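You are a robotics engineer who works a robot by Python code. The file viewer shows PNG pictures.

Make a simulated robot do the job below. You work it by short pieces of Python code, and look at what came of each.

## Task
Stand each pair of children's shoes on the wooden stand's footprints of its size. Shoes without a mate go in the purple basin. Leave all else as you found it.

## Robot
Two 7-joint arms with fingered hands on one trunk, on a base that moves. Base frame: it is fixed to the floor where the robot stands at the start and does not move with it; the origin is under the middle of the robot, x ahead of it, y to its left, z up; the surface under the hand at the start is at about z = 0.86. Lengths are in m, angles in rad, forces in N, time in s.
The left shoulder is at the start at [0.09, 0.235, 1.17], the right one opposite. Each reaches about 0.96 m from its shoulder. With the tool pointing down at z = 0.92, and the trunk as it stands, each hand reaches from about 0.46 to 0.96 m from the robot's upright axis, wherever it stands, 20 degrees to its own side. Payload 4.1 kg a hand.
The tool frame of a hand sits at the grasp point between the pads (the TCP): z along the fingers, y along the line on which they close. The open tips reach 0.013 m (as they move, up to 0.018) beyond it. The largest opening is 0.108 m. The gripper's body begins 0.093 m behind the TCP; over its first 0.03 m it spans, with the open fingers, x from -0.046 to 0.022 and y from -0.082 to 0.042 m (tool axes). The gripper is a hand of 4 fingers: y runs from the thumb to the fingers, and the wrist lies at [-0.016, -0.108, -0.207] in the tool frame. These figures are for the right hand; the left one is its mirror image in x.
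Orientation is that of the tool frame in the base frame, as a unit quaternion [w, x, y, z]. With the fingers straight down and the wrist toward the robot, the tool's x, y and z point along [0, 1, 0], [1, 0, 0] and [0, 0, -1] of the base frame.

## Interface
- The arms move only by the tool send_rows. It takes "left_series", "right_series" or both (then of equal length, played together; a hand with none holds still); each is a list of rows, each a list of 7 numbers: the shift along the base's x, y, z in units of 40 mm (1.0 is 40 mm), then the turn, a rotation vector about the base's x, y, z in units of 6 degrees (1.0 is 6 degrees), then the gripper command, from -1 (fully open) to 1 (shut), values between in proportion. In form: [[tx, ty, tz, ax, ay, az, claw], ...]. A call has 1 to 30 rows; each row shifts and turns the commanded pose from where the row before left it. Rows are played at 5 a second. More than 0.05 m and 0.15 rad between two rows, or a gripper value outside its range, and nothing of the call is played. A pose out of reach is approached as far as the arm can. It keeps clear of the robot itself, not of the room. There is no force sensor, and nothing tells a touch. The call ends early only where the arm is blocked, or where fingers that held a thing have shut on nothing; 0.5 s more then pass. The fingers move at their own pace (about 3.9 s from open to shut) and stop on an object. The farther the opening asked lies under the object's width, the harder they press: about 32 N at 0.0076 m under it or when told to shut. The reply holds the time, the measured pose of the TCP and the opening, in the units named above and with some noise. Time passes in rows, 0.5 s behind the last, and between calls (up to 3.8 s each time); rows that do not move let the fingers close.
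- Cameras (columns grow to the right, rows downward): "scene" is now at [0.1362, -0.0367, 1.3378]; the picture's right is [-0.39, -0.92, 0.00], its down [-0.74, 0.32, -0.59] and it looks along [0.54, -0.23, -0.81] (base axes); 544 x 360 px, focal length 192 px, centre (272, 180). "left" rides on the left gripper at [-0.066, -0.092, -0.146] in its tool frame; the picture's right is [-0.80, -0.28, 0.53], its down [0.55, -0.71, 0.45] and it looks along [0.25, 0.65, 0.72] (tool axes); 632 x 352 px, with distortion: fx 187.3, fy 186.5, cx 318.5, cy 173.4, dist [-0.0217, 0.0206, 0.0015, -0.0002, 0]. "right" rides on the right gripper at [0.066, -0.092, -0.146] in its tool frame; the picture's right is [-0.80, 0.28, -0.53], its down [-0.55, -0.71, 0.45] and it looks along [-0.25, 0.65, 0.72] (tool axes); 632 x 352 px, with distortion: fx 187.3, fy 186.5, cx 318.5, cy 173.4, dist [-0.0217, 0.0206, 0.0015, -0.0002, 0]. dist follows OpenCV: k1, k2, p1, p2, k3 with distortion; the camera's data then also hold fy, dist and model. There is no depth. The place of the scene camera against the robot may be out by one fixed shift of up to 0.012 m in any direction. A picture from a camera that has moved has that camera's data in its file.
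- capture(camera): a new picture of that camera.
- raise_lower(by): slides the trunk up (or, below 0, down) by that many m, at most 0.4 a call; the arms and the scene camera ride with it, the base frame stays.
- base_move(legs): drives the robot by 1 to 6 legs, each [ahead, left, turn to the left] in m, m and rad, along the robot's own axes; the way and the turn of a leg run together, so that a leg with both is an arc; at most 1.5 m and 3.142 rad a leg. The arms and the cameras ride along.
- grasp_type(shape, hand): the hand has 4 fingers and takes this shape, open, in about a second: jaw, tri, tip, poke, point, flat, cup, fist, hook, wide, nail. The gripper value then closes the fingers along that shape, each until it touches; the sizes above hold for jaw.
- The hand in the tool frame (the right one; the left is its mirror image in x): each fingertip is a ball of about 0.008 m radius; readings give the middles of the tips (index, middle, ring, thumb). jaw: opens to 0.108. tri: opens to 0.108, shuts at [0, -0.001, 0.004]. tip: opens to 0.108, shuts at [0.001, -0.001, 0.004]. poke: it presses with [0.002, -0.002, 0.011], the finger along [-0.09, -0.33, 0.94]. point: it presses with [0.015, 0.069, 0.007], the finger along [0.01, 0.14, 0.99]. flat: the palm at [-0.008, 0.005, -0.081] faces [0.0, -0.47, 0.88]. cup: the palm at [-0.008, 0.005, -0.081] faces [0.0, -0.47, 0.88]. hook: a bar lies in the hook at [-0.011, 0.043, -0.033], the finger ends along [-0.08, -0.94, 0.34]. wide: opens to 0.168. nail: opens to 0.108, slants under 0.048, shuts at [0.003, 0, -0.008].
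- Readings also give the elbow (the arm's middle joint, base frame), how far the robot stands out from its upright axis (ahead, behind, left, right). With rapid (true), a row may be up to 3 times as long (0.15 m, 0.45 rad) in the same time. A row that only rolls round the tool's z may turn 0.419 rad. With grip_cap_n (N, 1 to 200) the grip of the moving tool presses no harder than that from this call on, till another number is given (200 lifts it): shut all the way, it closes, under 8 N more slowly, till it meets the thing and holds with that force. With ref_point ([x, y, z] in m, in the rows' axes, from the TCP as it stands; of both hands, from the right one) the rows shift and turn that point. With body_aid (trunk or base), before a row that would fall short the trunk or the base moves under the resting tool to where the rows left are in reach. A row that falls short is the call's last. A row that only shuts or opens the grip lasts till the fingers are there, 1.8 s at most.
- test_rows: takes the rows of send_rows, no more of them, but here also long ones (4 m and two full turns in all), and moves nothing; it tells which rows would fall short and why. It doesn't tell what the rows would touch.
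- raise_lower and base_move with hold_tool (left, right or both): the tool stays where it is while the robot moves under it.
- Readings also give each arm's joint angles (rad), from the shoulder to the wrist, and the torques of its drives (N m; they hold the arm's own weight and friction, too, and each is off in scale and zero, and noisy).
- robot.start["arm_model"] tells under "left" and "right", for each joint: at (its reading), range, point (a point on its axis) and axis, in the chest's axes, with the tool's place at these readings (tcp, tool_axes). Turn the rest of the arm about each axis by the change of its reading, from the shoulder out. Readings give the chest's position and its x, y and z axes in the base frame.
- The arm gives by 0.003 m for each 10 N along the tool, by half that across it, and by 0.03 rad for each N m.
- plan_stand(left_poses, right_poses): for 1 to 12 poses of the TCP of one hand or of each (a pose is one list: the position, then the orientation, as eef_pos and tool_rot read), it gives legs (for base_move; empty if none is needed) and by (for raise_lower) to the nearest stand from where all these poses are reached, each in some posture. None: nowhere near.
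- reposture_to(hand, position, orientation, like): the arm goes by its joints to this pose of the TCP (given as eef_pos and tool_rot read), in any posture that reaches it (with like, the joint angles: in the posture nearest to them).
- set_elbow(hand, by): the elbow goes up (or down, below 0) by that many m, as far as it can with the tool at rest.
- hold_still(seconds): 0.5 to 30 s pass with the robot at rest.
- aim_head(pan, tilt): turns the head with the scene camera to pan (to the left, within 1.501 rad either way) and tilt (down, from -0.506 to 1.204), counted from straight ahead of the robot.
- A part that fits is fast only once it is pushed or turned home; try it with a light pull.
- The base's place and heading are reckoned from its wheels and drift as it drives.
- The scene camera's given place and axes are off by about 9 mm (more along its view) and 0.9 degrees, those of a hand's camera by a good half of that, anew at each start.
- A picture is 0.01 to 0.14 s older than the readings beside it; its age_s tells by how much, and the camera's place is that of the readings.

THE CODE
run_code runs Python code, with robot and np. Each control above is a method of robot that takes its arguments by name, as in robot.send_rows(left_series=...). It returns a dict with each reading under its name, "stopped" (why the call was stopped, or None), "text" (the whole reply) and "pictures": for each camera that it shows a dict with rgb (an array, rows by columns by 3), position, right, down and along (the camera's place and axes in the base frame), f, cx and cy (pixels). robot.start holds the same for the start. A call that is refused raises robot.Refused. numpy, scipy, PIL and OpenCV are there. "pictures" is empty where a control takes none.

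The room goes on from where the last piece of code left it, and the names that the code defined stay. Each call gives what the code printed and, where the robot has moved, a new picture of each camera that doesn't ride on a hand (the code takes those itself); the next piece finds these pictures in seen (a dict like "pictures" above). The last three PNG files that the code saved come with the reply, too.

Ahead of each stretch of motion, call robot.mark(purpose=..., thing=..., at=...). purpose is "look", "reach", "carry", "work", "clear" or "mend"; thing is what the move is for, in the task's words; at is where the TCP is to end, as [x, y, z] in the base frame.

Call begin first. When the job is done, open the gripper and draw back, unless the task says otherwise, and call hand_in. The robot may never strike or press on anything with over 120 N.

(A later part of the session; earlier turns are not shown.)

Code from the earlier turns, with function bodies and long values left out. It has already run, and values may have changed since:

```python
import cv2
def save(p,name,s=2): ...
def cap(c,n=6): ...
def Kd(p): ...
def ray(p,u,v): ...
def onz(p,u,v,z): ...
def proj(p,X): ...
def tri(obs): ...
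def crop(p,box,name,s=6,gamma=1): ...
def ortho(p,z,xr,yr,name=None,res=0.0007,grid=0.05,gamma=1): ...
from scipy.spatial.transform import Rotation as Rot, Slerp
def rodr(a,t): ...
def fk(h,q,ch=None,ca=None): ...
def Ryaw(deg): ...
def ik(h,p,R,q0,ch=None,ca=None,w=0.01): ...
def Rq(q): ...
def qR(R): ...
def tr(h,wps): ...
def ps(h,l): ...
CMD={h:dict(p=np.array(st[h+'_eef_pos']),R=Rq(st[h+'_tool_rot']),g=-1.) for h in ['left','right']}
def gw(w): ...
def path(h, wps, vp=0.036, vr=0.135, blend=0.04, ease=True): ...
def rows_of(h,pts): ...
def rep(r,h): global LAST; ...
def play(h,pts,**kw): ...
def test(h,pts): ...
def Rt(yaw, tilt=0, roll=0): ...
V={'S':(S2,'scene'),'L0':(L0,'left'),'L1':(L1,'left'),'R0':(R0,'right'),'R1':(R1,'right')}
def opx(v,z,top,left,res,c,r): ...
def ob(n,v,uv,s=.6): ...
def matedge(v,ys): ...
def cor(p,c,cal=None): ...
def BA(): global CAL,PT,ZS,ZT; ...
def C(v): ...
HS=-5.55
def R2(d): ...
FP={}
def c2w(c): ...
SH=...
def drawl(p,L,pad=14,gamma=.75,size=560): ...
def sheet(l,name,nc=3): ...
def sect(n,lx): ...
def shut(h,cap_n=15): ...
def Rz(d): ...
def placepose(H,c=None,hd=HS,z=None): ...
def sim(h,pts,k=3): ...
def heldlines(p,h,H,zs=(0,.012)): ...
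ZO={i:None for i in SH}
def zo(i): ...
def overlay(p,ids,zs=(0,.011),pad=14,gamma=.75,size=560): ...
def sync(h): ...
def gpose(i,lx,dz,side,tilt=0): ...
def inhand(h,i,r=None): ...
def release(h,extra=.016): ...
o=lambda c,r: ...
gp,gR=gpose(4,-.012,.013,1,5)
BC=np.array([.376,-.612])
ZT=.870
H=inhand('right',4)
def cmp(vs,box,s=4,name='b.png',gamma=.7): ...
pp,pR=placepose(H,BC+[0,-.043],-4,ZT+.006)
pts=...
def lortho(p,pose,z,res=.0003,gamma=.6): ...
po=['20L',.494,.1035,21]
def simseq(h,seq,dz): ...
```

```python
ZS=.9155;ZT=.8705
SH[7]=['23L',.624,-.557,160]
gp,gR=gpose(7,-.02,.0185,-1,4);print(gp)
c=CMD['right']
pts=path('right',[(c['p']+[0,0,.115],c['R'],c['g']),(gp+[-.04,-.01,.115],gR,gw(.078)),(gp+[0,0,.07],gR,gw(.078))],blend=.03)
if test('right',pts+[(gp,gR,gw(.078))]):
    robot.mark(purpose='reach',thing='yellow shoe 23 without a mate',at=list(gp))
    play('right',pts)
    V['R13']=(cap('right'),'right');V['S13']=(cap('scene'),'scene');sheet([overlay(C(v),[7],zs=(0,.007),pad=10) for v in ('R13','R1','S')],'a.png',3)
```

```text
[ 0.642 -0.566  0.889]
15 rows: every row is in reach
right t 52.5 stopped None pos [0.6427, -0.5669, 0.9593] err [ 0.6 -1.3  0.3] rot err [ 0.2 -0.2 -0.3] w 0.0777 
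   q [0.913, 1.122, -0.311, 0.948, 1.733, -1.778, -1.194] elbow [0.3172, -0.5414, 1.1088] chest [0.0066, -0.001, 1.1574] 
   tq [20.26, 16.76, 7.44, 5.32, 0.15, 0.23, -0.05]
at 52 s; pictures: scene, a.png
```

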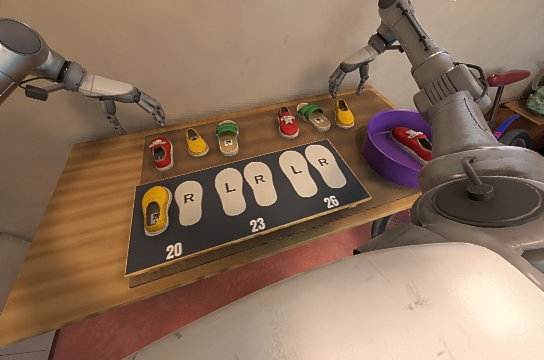

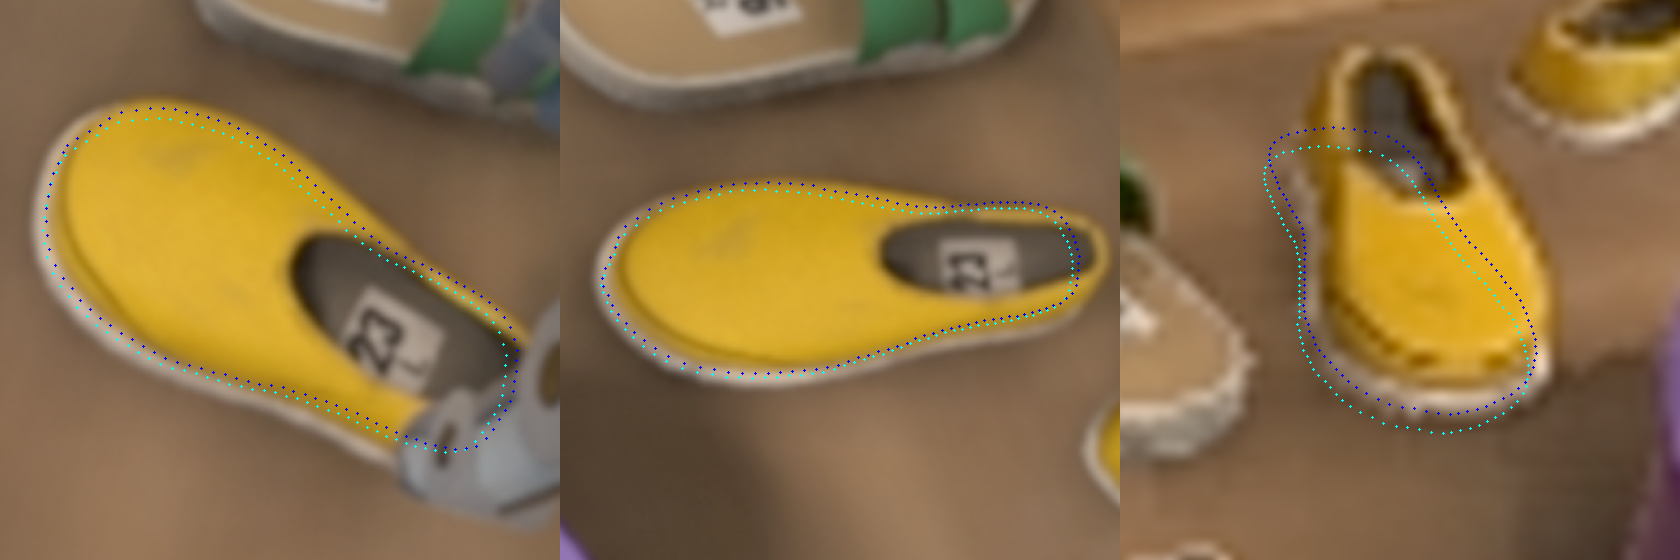

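```python
SH[7]=['23L',.623,-.559,159]
gp,gR=gpose(7,-.02,.0185,-1,4)
play('right',path('right',[(gp,gR,gw(.068))],vp=.024))
shut('right',8);H=inhand('right',7)
V['R14']=(cap('right'),'right')
pp,pR=placepose(H,BC+[0,.05],176,ZT+.004)
robot.mark(purpose='carry',thing='yellow shoe 23 without a mate',at=list(pp))
play('right',[(gp+[0,0,z],gR,1) for z in (.001,.005,.015,.025,.03)]);print(LAST['right_fingertips'])
V['R15']=(cap('right'),'right');cmp(['R14','R15'],(180,130,380,310))
```

```text
right t 54.5 stopped None pos [0.6422, -0.5684, 0.89] err [ 1.2 -0.5  1. ] rot err [ 0.  -0.3 -0.1] w 0.0682 
   q [0.829, 1.091, -0.349, 0.932, 1.738, -1.67, -1.267] elbow [0.3113, -0.5392, 1.0839] chest [0.005, -0.0016, 1.1569] 
   tq [20.02, 17.08, 7.47, 4.58, 0.17, 0.07, 0.0]
right t 56.2 stopped None pos [0.642, -0.5687, 0.8898] err [ 1.  -0.8  0.8] rot err [ 0.1 -0.4 -0.1] w 0.047 
   q [0.831, 1.091, -0.349, 0.929, 1.738, -1.67, -1.269] elbow [0.3113, -0.5392, 1.0839] chest [0.005, -0.0017, 1.1569] 
   tq [20.31, 16.14, 7.4, 4.96, 0.21, 0.1, 0.05]
[[0.0088, 0.03, 0.0047], [-0.0099, 0.0296, 0.0042], [-0.0267, 0.0276, -0.0002], [-0.0022, -0.0325, 0.0029]]
right t 57.7 stopped None pos [0.643, -0.5681, 0.9185] err [ 2.  -0.2 -0.5] rot err [ 0.  -0.3 -0.1] w 0.0462 
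   q [0.855, 1.114, -0.339, 0.956, 1.749, -1.705, -1.225] elbow [0.3087, -0.5421, 1.0973] chest [0.0051, -0.0017, 1.1569] 
   tq [21.09, 16.72, 7.82, 4.67, 0.18, 0.05, -0.01]
[[0.0088, 0.03, 0.0047], [-0.0099, 0.0296, 0.0042], [-0.0267, 0.0276, -0.0002], [-0.0022, -0.0325, 0.0029]]
at 58 s; pictures: scene, b.png
```

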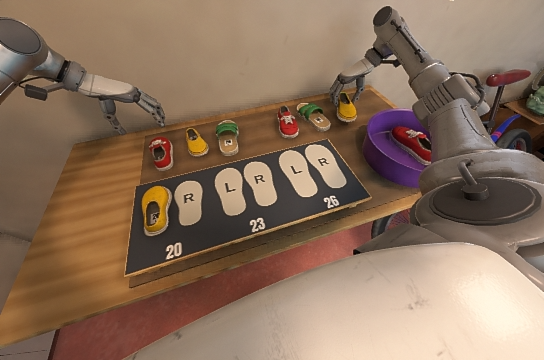

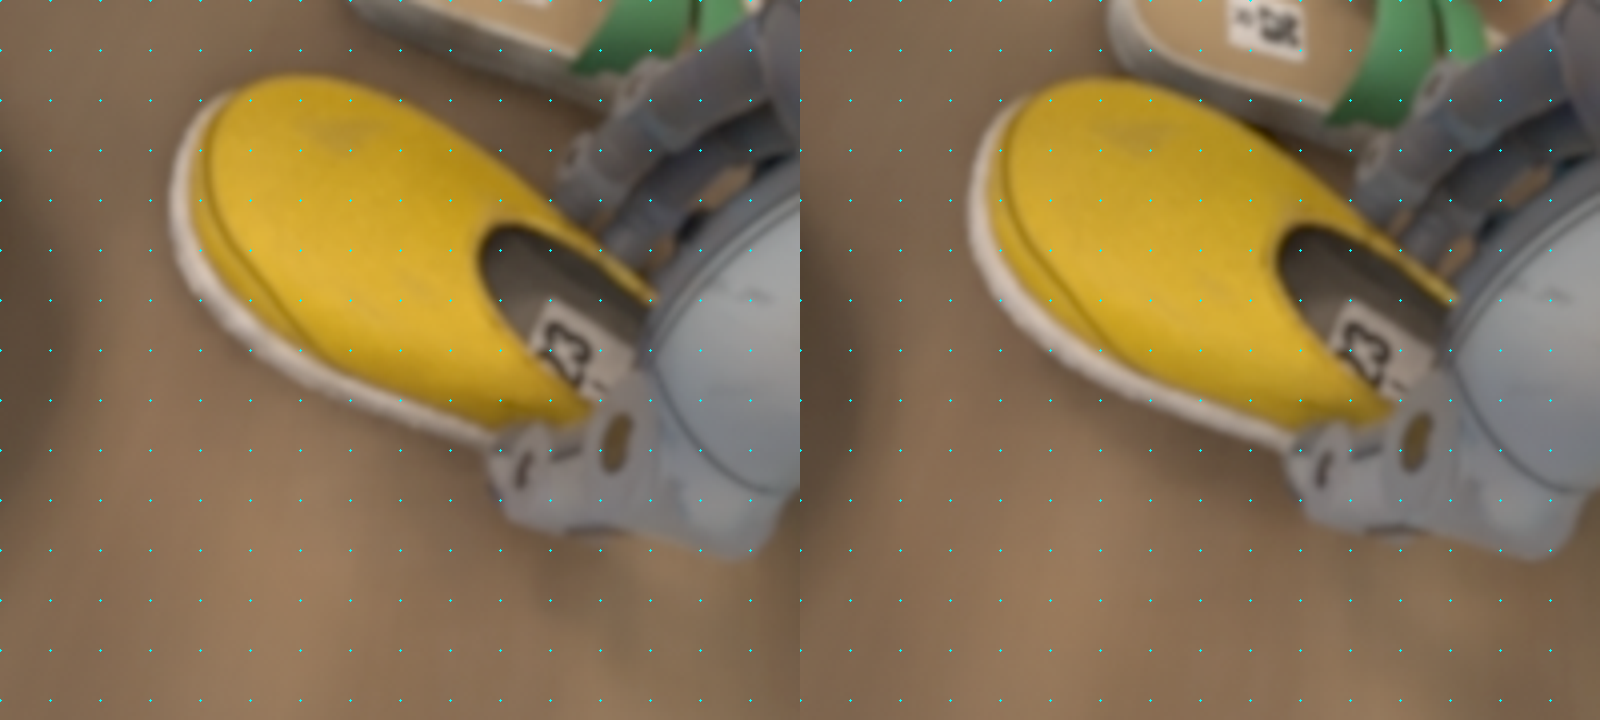

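```python
print([onz(C('R12'),u/2,v/2,ZT+.004) for u,v in [(540,193),(372,350),(620,617),(700,262)]])
pp,pR=placepose(H,BC+[-.008,.048],176,ZT+.005)
pts=path('right',[(gp+[-.005,0,.11],gR,1),(np.r_[pp[:2],1.02]+[.05,0,0],pR,1),(np.r_[pp[:2],.985],pR,1),(pp+[0,0,.005],pR,1)],vp=.032)+[(pp+[0,0,.002],pR,1),(pp,pR,1)]
if test('right',pts):
    play('right',pts);print(LAST['right_fingertips'])
    V['R16']=(cap('right'),'right');V['S16']=(cap('scene'),'scene');cmp(['R14','R16'],(180,130,380,310));save(V['R16'][0],'a.png');crop(V['S16'][0],(340,60,500,200),'c.png',6,.7)
```

```text
[array([ 0.26 , -0.519,  0.875]), array([ 0.248, -0.67 ,  0.875]), array([ 0.382, -0.729,  0.875]), array([ 0.389, -0.485,  0.875])]
18 rows: every row is in reach
right t 61.8 stopped None pos [0.3877, -0.5676, 0.8936] err [-1.3  0.1 -1.2] rot err [ 0.2  0.  -0.4] w 0.0462 
   q [-0.206, 1.484, 0.236, 1.737, 2.149, -1.559, -1.375] elbow [0.0659, -0.6229, 1.1255] chest [0.0046, -0.0015, 1.1566] 
   tq [6.98, 20.42, 10.8, 1.83, 0.16, -0.04, 0.01]
[[0.0088, 0.03, 0.0047], [-0.0099, 0.0296, 0.0042], [-0.0267, 0.0276, -0.0002], [-0.0036, -0.0331, 0.0014]]
at 62 s; pictures: scene, b.png, a.png, c.png
```

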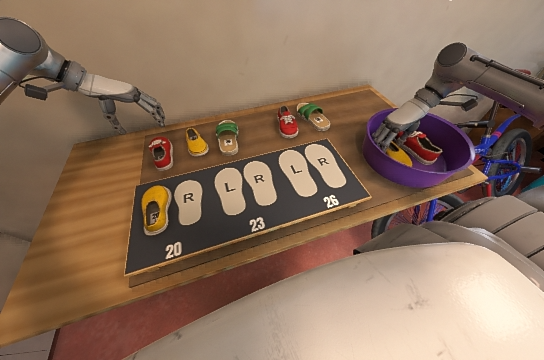

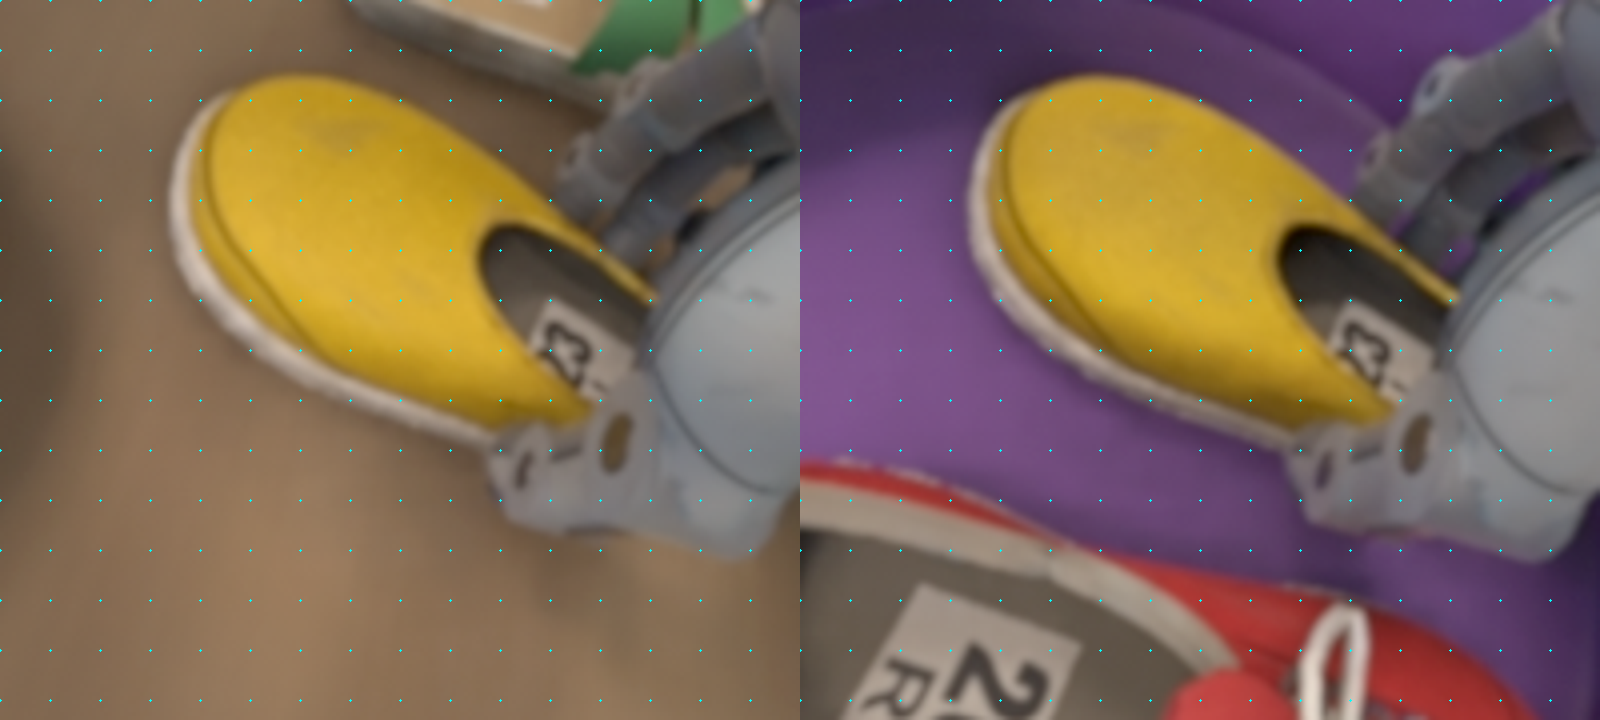

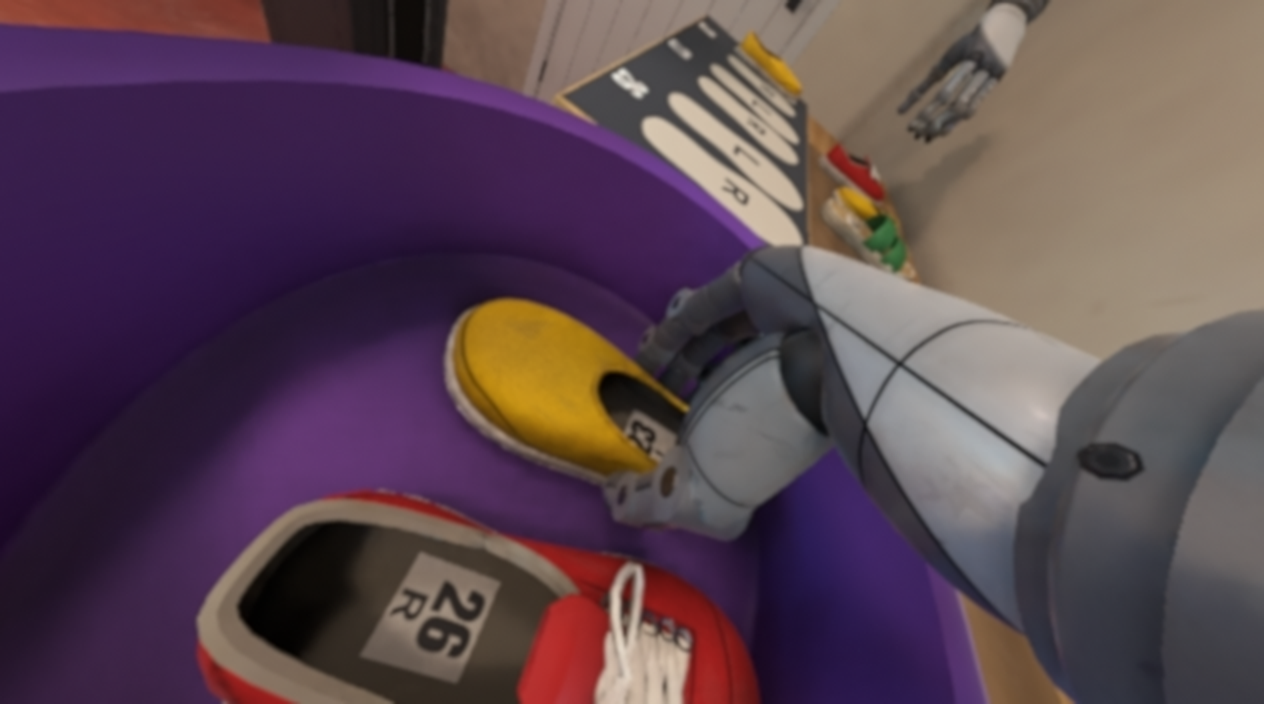

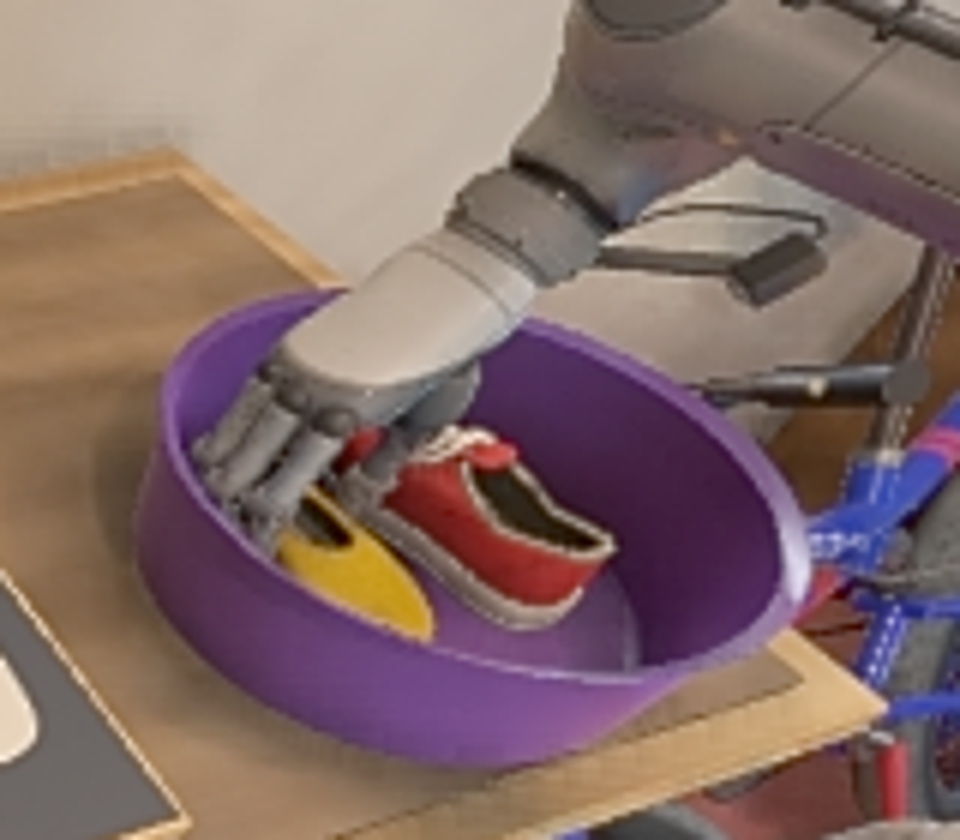

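```python
robot.mark(purpose='clear',thing='yellow shoe 23 without a mate',at=list(pp+[0,0,.1]))
release('right',.016)
SH[5]=['23L',.6645,-.329,167]
gp,gR=gpose(5,-.012,.014,1,5);print(gp)
c=CMD['right']
pts=path('right',[(c['p']+[0,0,.11],c['R'],c['g']),([.57,-.43,1.02],Rt(-10,5),gw(.075)),(gp+[0,0,.10],gR,gw(.08))],blend=.03,vr=.145)
test('right',pts+[(gp+[0,0,.05],gR,gw(.08)),(gp,gR,gw(.08))]);sim('right',pts+[(gp,gR,0)])
```

```text
right t 63.2 stopped None pos [0.39, -0.5676, 0.8953] err [1.  0.1 0.5] rot err [ 0.2  0.  -0.4] w 0.0609 
   q [-0.201, 1.484, 0.23, 1.737, 2.149, -1.56, -1.375] elbow [0.0685, -0.6233, 1.1248] chest [0.0045, -0.0014, 1.1566] 
   tq [7.06, 19.86, 10.44, 1.47, 0.12, 0.01, -0.06]
[[0.0092, 0.0374, 0.0042], [-0.0095, 0.0392, 0.0047], [-0.0272, 0.0389, -0.0005], [-0.0033, -0.039, 0.0032]]
[ 0.676 -0.333  0.885]
30 rows: right hand would fall short: row 23, 24, 25, 26, 27, 28, 29, 30 (row 23: joint 1, 2 at its end (1 is at the shoulder); short by 0.009 m and 0.087 rad; another posture of the arm reaches the last pose; with body_aid the robot looks for a place from which the rows are in reach)
0 [ 0.389 -0.568  0.907] [-0.18   1.496  0.227  1.72   2.162 -1.581 -1.373] 0.0 elbow [ 0.073 -0.622  1.133]
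3 [ 0.392 -0.565  0.996] [-0.224  1.596  0.411  1.709  2.282 -1.66  -1.266] 0.0 elbow [ 0.073 -0.623  1.176]
6 [ 0.435 -0.533  1.009] [-0.287  1.623  0.465  1.819  2.219 -1.363 -0.866] 0.0 elbow [ 0.068 -0.622  1.187]
9 [ 0.482 -0.497  1.013] [-0.371  1.706  0.462  1.984  2.017 -1.002 -0.327] 0.0 elbow [ 0.071 -0.618  1.217]
12 [ 0.529 -0.462  1.017] [-0.464  1.924  0.371  2.124  1.618 -0.674  0.464] 0.0001 elbow [ 0.101 -0.599  1.286]
15 [ 0.573 -0.427  1.019] [-0.678  2.193  0.433  2.152  1.156 -0.644  1.399] 0.0001 elbow [ 0.163 -0.555  1.35 ]
18 [ 0.601 -0.401  1.01 ] [-0.806  2.424  0.528  2.124  1.112 -0.855  1.992] 0.0 elbow [ 0.228 -0.502  1.38 ]
21 [ 0.629 -0.376  1.   ] [-1.122  2.536  0.952  1.986  1.271 -1.266  2.284] 0.0026 elbow [ 0.29  -0.48   1.344]
24 [ 0.658 -0.35   0.991] [-1.122  2.536  1.016  1.968  1.435 -1.392  2.584] 0.0691 elbow [ 0.29  -0.479  1.345]
27 [ 0.676 -0.333  0.985] [-1.122  2.536  1.052  1.941  1.564 -1.443  2.778] 0.1105 elbow [ 0.29  -0.478  1.346]
28 [ 0.676 -0.333  0.885] [-1.122  2.536  0.858  2.027  1.466 -1.216  2.877] 0.1458 elbow [ 0.289 -0.482  1.341]
at 63 s; pictures: scene
```

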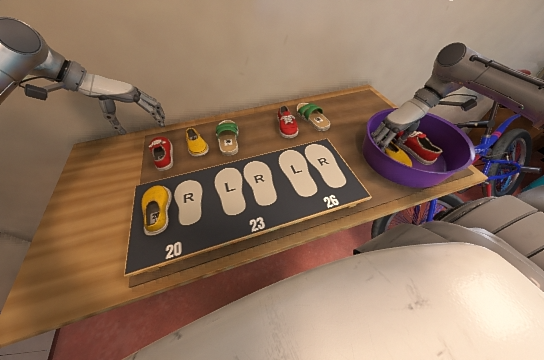

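```python
cands={}
cands['a']=[(c['p']+[0,0,.105],c['R'],c['g']),([.62,-.36,1.0],Rt(50,5),gw(.075)),([.70,-.30,.99],Rt(-20,5),gw(.08)),(gp+[0,0,.09],gR,gw(.08))]
cands['b']=[(c['p']+[0,0,.105],c['R'],c['g']),([.63,-.40,1.0],Rt(35,5),gw(.075)),(gp+[0,0,.09],gR,gw(.08))]
for k,w in cands.items():
    pts=path('right',w,blend=.03,vr=.145);print(k)
    test('right',pts+[(gp+[0,0,.05],gR,gw(.08)),(gp,gR,gw(.08))]);sim('right',pts+[(gp,gR,0)],4)
```

```text
a
34 rows: every row is in reach
0 [ 0.389 -0.568  0.907] [-0.18   1.496  0.227  1.72   2.162 -1.581 -1.373] 0.0 elbow [ 0.073 -0.622  1.133]
4 [ 0.419 -0.541  1.   ] [-0.079  1.616  0.268  1.735  2.284 -1.583 -1.175] 0.0 elbow [ 0.092 -0.622  1.181]
8 [ 0.526 -0.444  1.   ] [ 0.438  1.445 -0.129  1.836  2.019 -1.403 -0.641] 0.0 elbow [ 0.176 -0.609  1.134]
12 [ 0.624 -0.357  0.999] [ 0.728  1.234 -0.379  1.851  1.639 -1.302 -0.115] 0.0 elbow [ 0.264 -0.571  1.101]
16 [ 0.663 -0.328  0.995] [ 0.763  1.143 -0.491  1.969  1.134 -1.32   0.634] 0.0 elbow [ 0.289 -0.552  1.079]
20 [ 0.697 -0.302  0.99 ] [ 0.882  0.96  -0.632  1.931  0.756 -1.635  1.241] 0.0 elbow [ 0.346 -0.5    1.058]
24 [ 0.69  -0.314  0.984] [ 0.967  0.884 -0.746  1.88   0.664 -1.977  1.768] 0.0 elbow [ 0.374 -0.471  1.062]
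28 [ 0.681 -0.327  0.978] [ 1.358  1.001 -1.292  1.786  1.159 -1.977  2.531] 0.0 elbow [ 0.399 -0.465  1.185]
32 [ 0.676 -0.333  0.885] [ 1.362  0.918 -1.501  1.652  1.275 -1.866  2.831] 0.0 elbow [ 0.415 -0.441  1.168]
b
32 rows: every row is in reach
0 [ 0.389 -0.568  0.907] [-0.18   1.496  0.226  1.72   2.162 -1.581 -1.373] 0.0 elbow [ 0.073 -0.622  1.133]
4 [ 0.421 -0.545  1.   ] [-0.095  1.619  0.279  1.724  2.28  -1.568 -1.16 ] 0.0 elbow [ 0.09  -0.622  1.182]
8 [ 0.538 -0.464  1.   ] [ 0.398  1.481 -0.124  1.826  1.971 -1.309 -0.528] 0.0 elbow [ 0.165 -0.612  1.143]
12 [ 0.632 -0.397  0.999] [ 0.662  1.3   -0.375  1.886  1.482 -1.216  0.167] 0.0 elbow [ 0.24  -0.585  1.109]
16 [ 0.643 -0.381  0.993] [ 0.668  1.231 -0.458  2.041  1.007 -1.368  0.923] 0.0 elbow [ 0.255 -0.574  1.086]
20 [ 0.654 -0.365  0.987] [ 0.79   1.068 -0.592  2.041  0.732 -1.774  1.495] 0.0 elbow [ 0.308 -0.533  1.062]
24 [ 0.665 -0.349  0.98 ] [ 1.12   1.063 -1.014  1.928  0.92  -1.977  2.189] 0.0001 elbow [ 0.363 -0.503  1.133]
28 [ 0.675 -0.335  0.975] [ 1.461  0.986 -1.422  1.71   1.338 -1.977  2.752] 0.0 elbow [ 0.407 -0.451  1.211]
30 [ 0.676 -0.333  0.885] [ 1.362  0.918 -1.501  1.652  1.275 -1.866  2.831] 0.0 elbow [ 0.415 -0.441  1.168]
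at 63 s; pictures: scene
```

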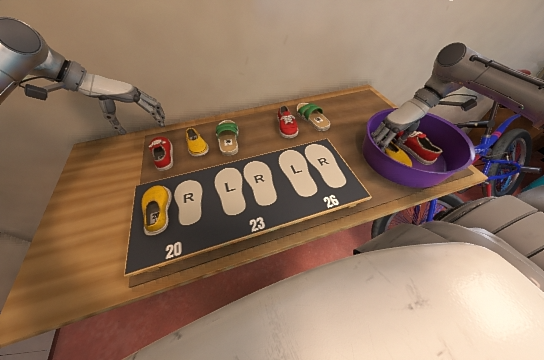

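```python
robot.mark(purpose='reach',thing='red shoe 23 L',at=list(gp))
pts=path('right',cands['b'],blend=.03,vr=.145)
play('right',pts[:19])
if LAST['right_elbow'][2]>1.06: play('right',pts[19:])
V['R17']=(cap('right'),'right');save(V['R17'][0],'b.png');sheet([overlay(C(v),[5],zs=(0,.012),pad=10,gamma=.55) for v in ('R17','R1','R9')],'a.png',3)
```

```text
right t 68.1 stopped None pos [0.6481, -0.372, 0.9883] err [-0.6  0.8 -1.3] rot err [-0.3  0.2 -0. ] w 0.076 
   q [0.766, 1.223, -0.599, 2.087, 0.878, -1.518, 1.283] elbow [0.2744, -0.5646, 1.0979] chest [0.0058, -0.0003, 1.1541] 
   tq [16.96, 12.45, 10.65, 2.01, -1.49, 0.42, -0.07]
right t 70.8 stopped None pos [0.6759, -0.3321, 0.9741] err [ 0.1  1.3 -0.4] rot err [ 0.   0.3 -0.2] w 0.079 
   q [1.456, 0.977, -1.398, 1.707, 1.363, -2.011, 2.8] elbow [0.4086, -0.4495, 1.212] chest [0.0066, -0.0, 1.1579] 
   tq [23.63, 7.07, 10.3, -0.33, -1.3, -0.87, -0.04]
at 71 s; pictures: scene, b.png, a.png
```

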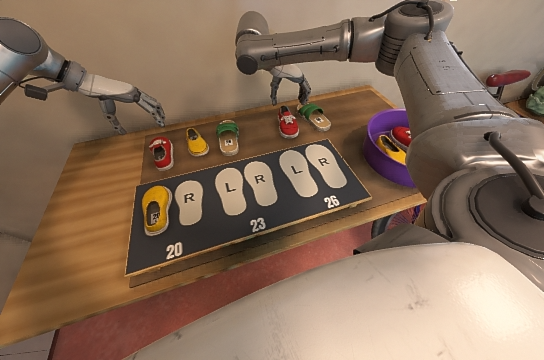

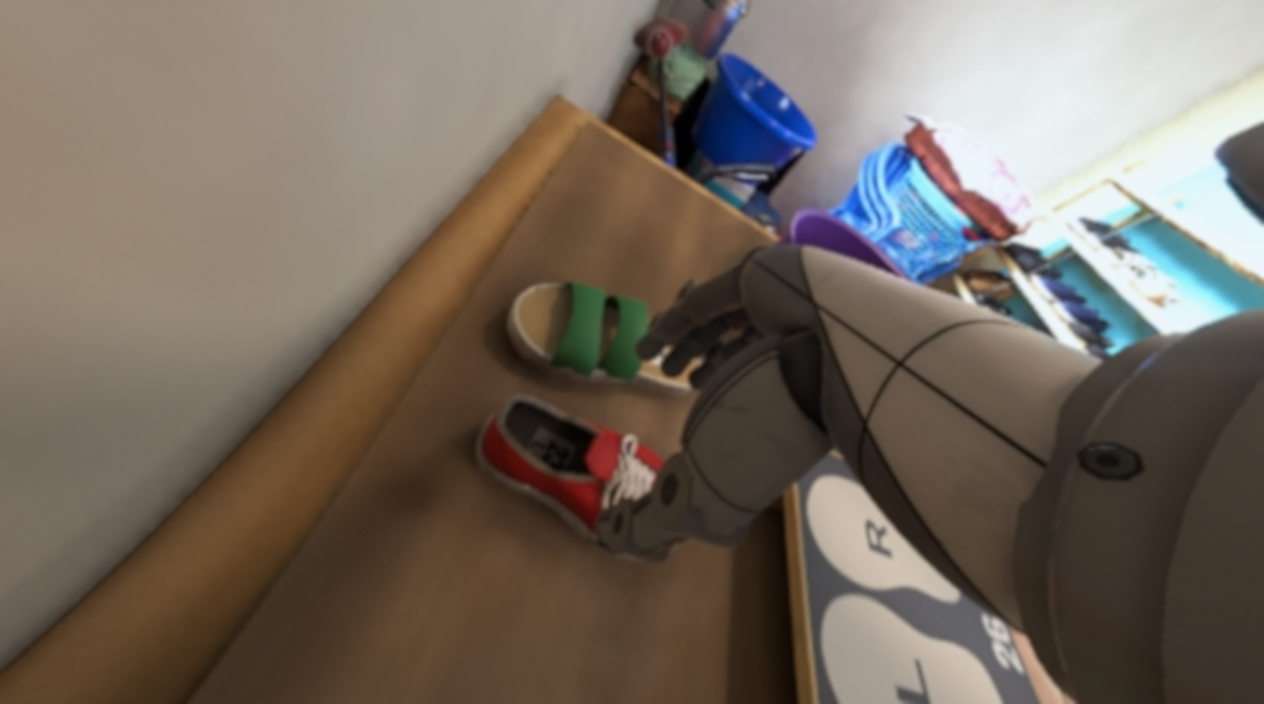

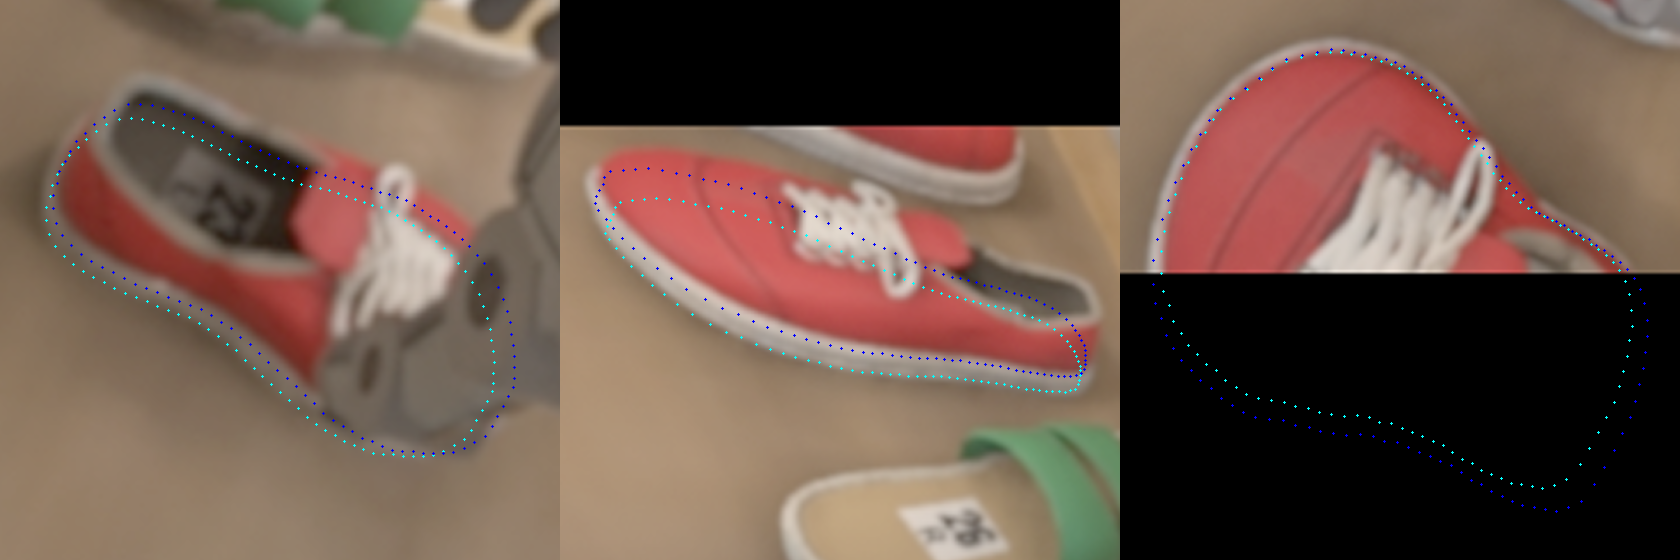

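```python
SH[5]=['23L',.6655,-.329,167]
gp,gR=gpose(5,-.013,.0133,1,5)
play('right',path('right',[(gp,gR,gw(.074))],vp=.024));print(LAST['right_fingertips'])
shut('right',8);H=inhand('right',5)
V['R18']=(cap('right'),'right');V['S18']=(cap('scene'),'scene')
sheet([drawl(C(v),heldlines(C(v),'right',H,(0,.012))[:2],size=700,pad=15,gamma=.55) for v in ('R18','S18')],'a.png',2)
pp,pR=placepose(H);print(pp)
w=[(gp+[0,0,.085],Rt(-97,5),1),([.60,-.20,.975],Rt(-5,5),1),(pp+[0.01,-.01,.035],pR,1),(pp+[0,0,.012],pR,1)]
pts=path('right',w,vp=.03,blend=.025);test('right',pts+[(pp,pR,1)]);sim('right',pts,4)
```

```text
right t 72.3 stopped None pos [0.6771, -0.3313, 0.8833] err [-0.7  2.3 -0.5] rot err [ 0.   0.3 -0.1] w 0.0741 
   q [1.45, 0.927, -1.621, 1.669, 1.349, -1.794, 2.862] elbow [0.4165, -0.435, 1.1949] chest [0.0063, 0.0002, 1.1564] 
   tq [23.68, 7.67, 9.49, 0.29, -1.24, -0.77, -0.02]
[[0.0093, 0.0443, 0.0032], [-0.0105, 0.0447, 0.0037], [-0.0276, 0.046, 0.0], [-0.0052, -0.0451, 0.0028]]
right t 74.2 stopped None pos [0.677, -0.3312, 0.8836] err [-0.8  2.4 -0.2] rot err [0.  0.3 0. ] w 0.0568 
   q [1.45, 0.927, -1.621, 1.67, 1.349, -1.794, 2.861] elbow [0.4181, -0.4353, 1.1925] chest [0.0063, 0.0003, 1.1564] 
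   tq [23.89, 6.96, 9.11, -0.59, -1.13, -0.92, -0.03]
[[0.0095, 0.0344, 0.0041], [-0.0092, 0.0375, 0.0039], [-0.0283, 0.0375, 0.0019], [-0.0046, -0.0373, 0.0027]]
[ 0.426 -0.041  0.929]
31 rows: every row is in reach
0 [ 0.678 -0.334  0.894] [ 1.457  0.935 -1.622  1.668  1.344 -1.793  2.838] 0.0 elbow [ 0.418 -0.436  1.198]
4 [ 0.671 -0.321  0.969] [ 1.56   1.036 -1.594  1.834  1.317 -1.81   2.66 ] 0.0 elbow [ 0.399 -0.455  1.243]
8 [ 0.645 -0.278  0.971] [ 1.557  1.134 -1.616  2.101  1.098 -1.631  2.375] 0.0 elbow [ 0.375 -0.483  1.25 ]
12 [ 0.62  -0.234  0.973] [ 1.537  1.223 -1.627  2.263  0.916 -1.382  2.033] 0.0 elbow [ 0.35  -0.508  1.252]
16 [ 0.588 -0.189  0.974] [ 1.518  1.29  -1.63   2.349  0.845 -1.078  1.645] 0.0 elbow [ 0.33  -0.525  1.252]
20 [ 0.533 -0.139  0.97 ] [ 1.536  1.313 -1.658  2.429  0.907 -0.8    1.227] 0.0 elbow [ 0.323 -0.529  1.258]
24 [ 0.478 -0.089  0.966] [ 1.643  1.248 -1.727  2.457  1.191 -0.578  0.689] 0.0 elbow [ 0.342 -0.506  1.278]
28 [ 0.43  -0.044  0.948] [ 1.688  1.108 -1.74   2.456  1.453 -0.507  0.259] 0.0 elbow [ 0.379 -0.466  1.282]
29 [ 0.426 -0.041  0.941] [ 1.663  1.095 -1.742  2.461  1.392 -0.509  0.301] 0.0 elbow [ 0.383 -0.464  1.274]
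at 74 s; pictures: scene, a.png
```

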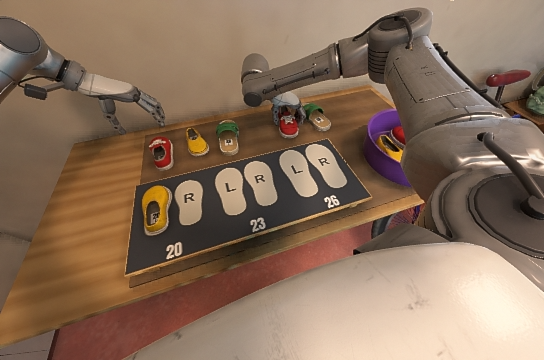

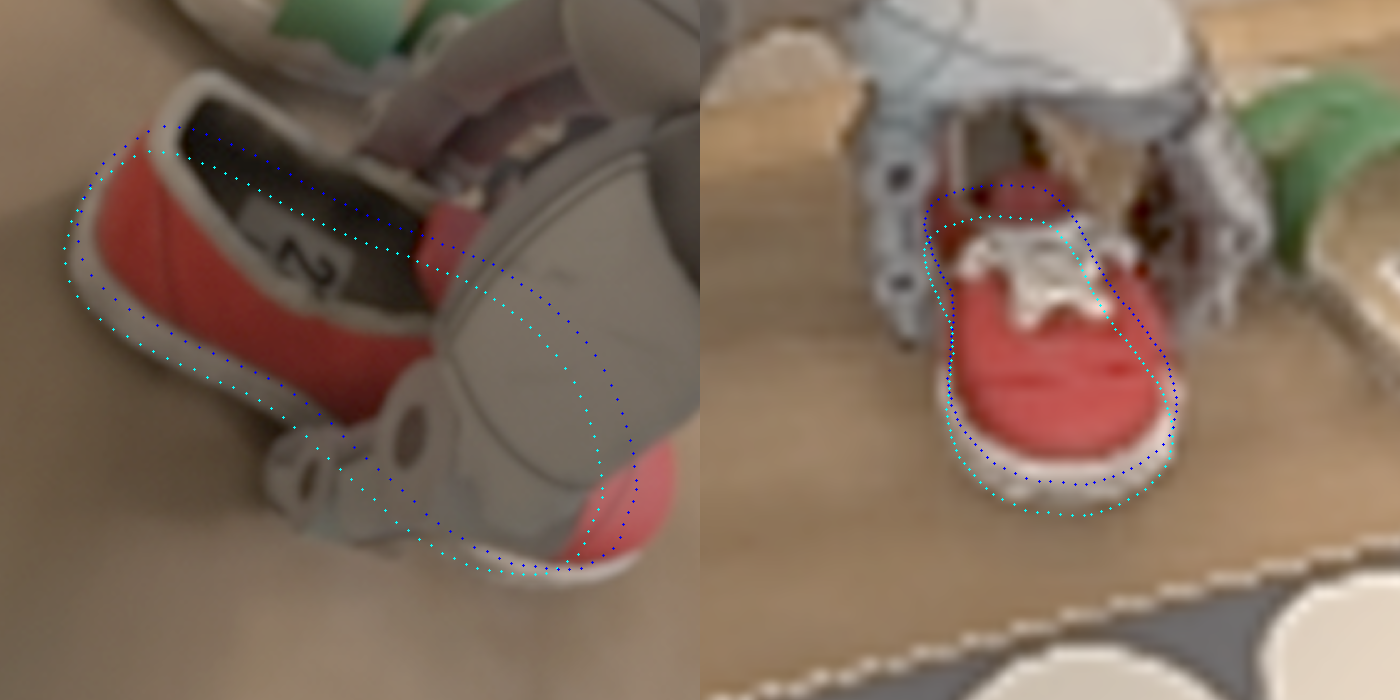

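```python
SH[5]=['23L',.664,-.328,166.5];H=inhand('right',5);pp,pR=placepose(H)
robot.mark(purpose='carry',thing='red shoe 23 L',at=list(pp))
w=[(gp+[0,0,.085],gR,1),([.60,-.20,.975],Rt(-5,5),1),(pp+[0.01,-.01,.035],pR,1),(pp+[0,0,.008],pR,1)]
pts=path('right',w,vp=.032,vr=.145,blend=.025);print(len(pts))
play('right',pts);print(LAST['right_fingertips'])
V['R19']=(cap('right'),'right');V['S19']=(cap('scene'),'scene');cmp(['R18','R19'],(200,130,400,310))
sheet([drawl(C(v),heldlines(C(v),'right',H,(0,.012)),size=700,pad=15,gamma=.6) for v in ('R19','S19')],'a.png',2)
```

```text
29
right t 81.2 stopped None pos [0.4247, -0.0398, 0.9356] err [ 0.   0.6 -1. ] rot err [ 0.1 -0.1 -0.1] w 0.0556 
   q [1.768, 1.07, -1.894, 2.466, 1.299, -0.405, 0.382] elbow [0.3833, -0.4499, 1.3011] chest [0.0055, 0.0006, 1.1574] 
   tq [17.47, 4.34, 8.91, 1.13, -0.91, 0.8, 0.05]
[[0.0088, 0.0337, 0.0039], [-0.0098, 0.036, 0.0045], [-0.0277, 0.0375, 0.0011], [-0.0046, -0.0373, 0.0027]]
at 81 s; pictures: scene, b.png, a.png
```

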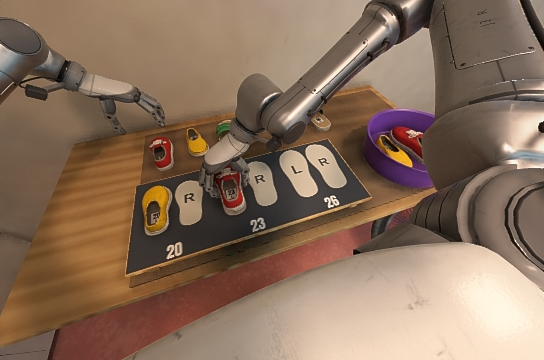

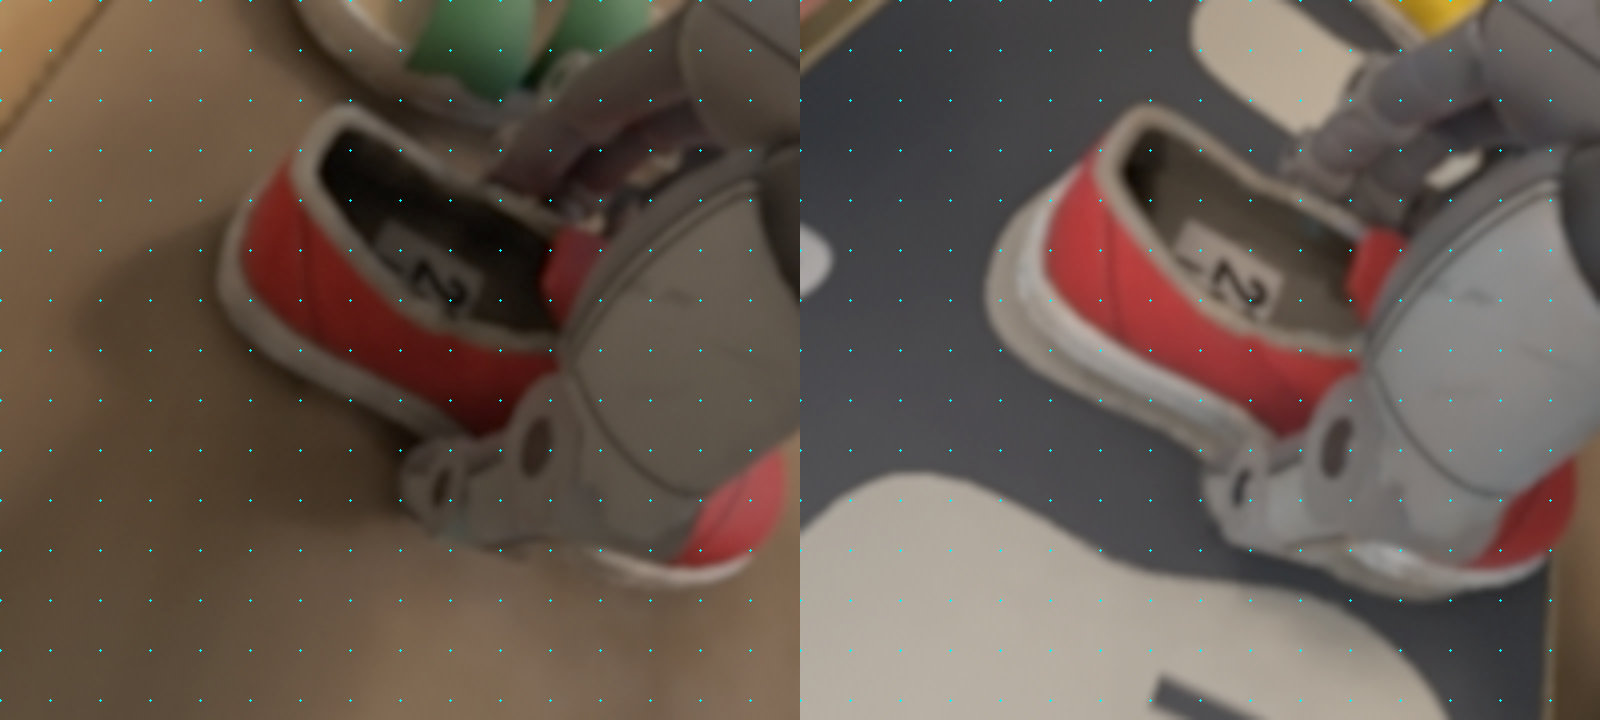

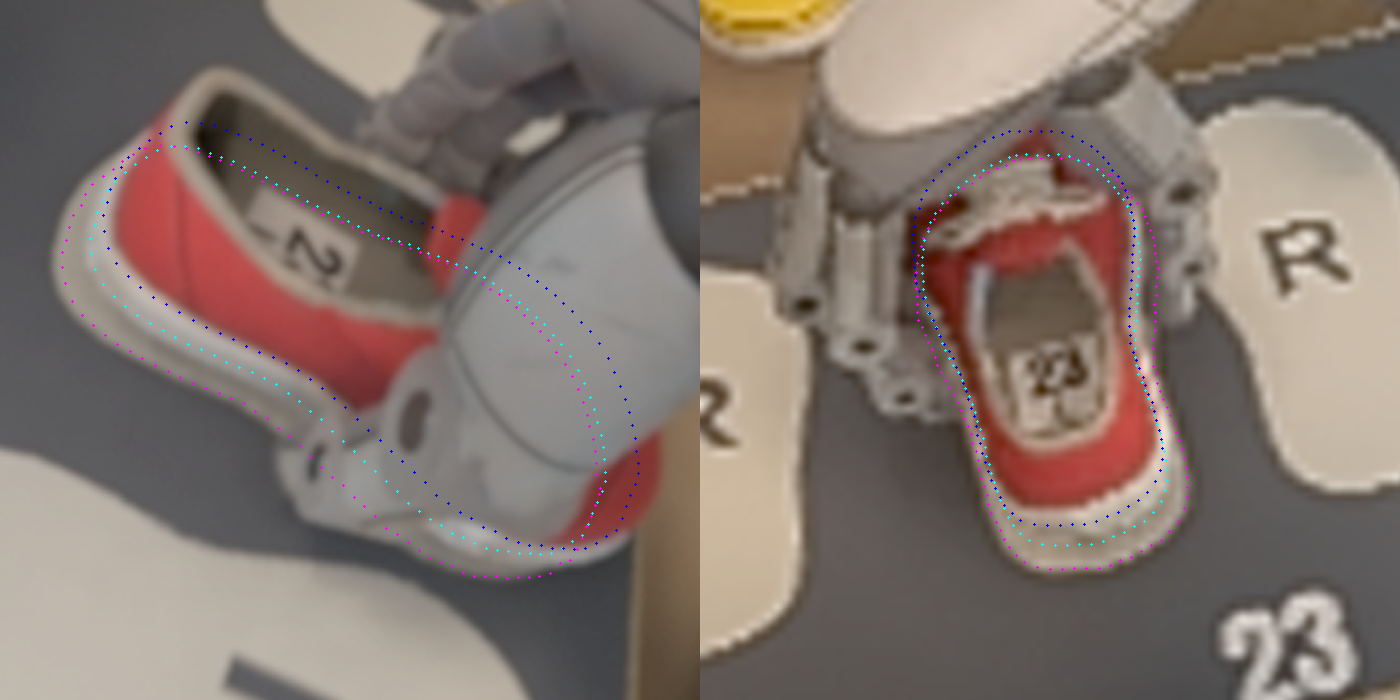

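```python
pp=pp+[-.0012,-.0005,.0003]
play('right',path('right',[(pp,pR,1)],vp=.005))
robot.mark(purpose='clear',thing='red shoe 23 L',at=list(pp+[0,0,.09]))
release('right',.022)
SH[6]=['26R',.6635,-.446,4]
gp,gR=gpose(6,-.025,.014,1,5);print(gp)
c=CMD['right']
pts=path('right',[(c['p']+[0,0,.09],c['R'],c['g']),(gp+[-.025,.04,.125],gR,gw(.086)),(gp+[0,0,.085],gR,gw(.086))],blend=.03)
if test('right',pts+[(gp,gR,gw(.08))]):
    robot.mark(purpose='reach',thing='green sandal 26 R',at=list(gp))
    play('right',pts)
    V['R20']=(cap('right'),'right');V['S20']=(cap('scene'),'scene')
    ZO[5]='s';SH[5]=['23L',*FP['23L']['c'],HS]
    sheet([overlay(C(v),[6],zs=(0,.018),pad=10) for v in ('R20','R17','R1')]+[overlay(C(v),[3],zs=(0,.018),pad=10) for v in ('R9','L0')]+[overlay(C('S20'),[5])],'a.png',3)
```

```text
right t 82.1 stopped None pos [0.4245, -0.0406, 0.929] err [1.  0.3 0.1] rot err [ 0.1 -0.3 -0. ] w 0.0556 
   q [1.742, 1.068, -1.892, 2.466, 1.258, -0.41, 0.4] elbow [0.3835, -0.4563, 1.2918] chest [0.0053, 0.0006, 1.1574] 
   tq [17.5, 4.11, 8.59, 1.05, -0.82, 0.66, 0.04]
right t 83.6 stopped None pos [0.4242, -0.0403, 0.9281] err [ 0.7  0.6 -0.8] rot err [ 0.1 -0.1 -0.1] w 0.0803 
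   q [1.738, 1.066, -1.89, 2.468, 1.253, -0.412, 0.405] elbow [0.3871, -0.4537, 1.293] chest [0.0054, 0.0006, 1.1574] 
   tq [17.95, 3.48, 8.39, 0.91, -0.78, 0.8, -0.01]
[[0.0094, 0.0462, 0.0051], [-0.0092, 0.0473, 0.0048], [-0.0273, 0.0475, 0.0008], [-0.0056, -0.0467, 0.0036]]
[ 0.639 -0.45   0.885]
19 rows: every row is in reach
right t 87.7 stopped None pos [0.6378, -0.4495, 0.9691] err [-0.9  0.1 -0.4] rot err [ 0.2 -0.3 -0.2] w 0.0876 
   q [1.47, 1.251, -1.513, 1.117, 2.48, -1.511, -1.518] elbow [0.3383, -0.5217, 1.2417] chest [0.0066, -0.0015, 1.1573] 
   tq [22.42, 7.96, 8.59, -1.15, 0.06, -0.15, 0.01]
at 88 s; pictures: scene, a.png
```

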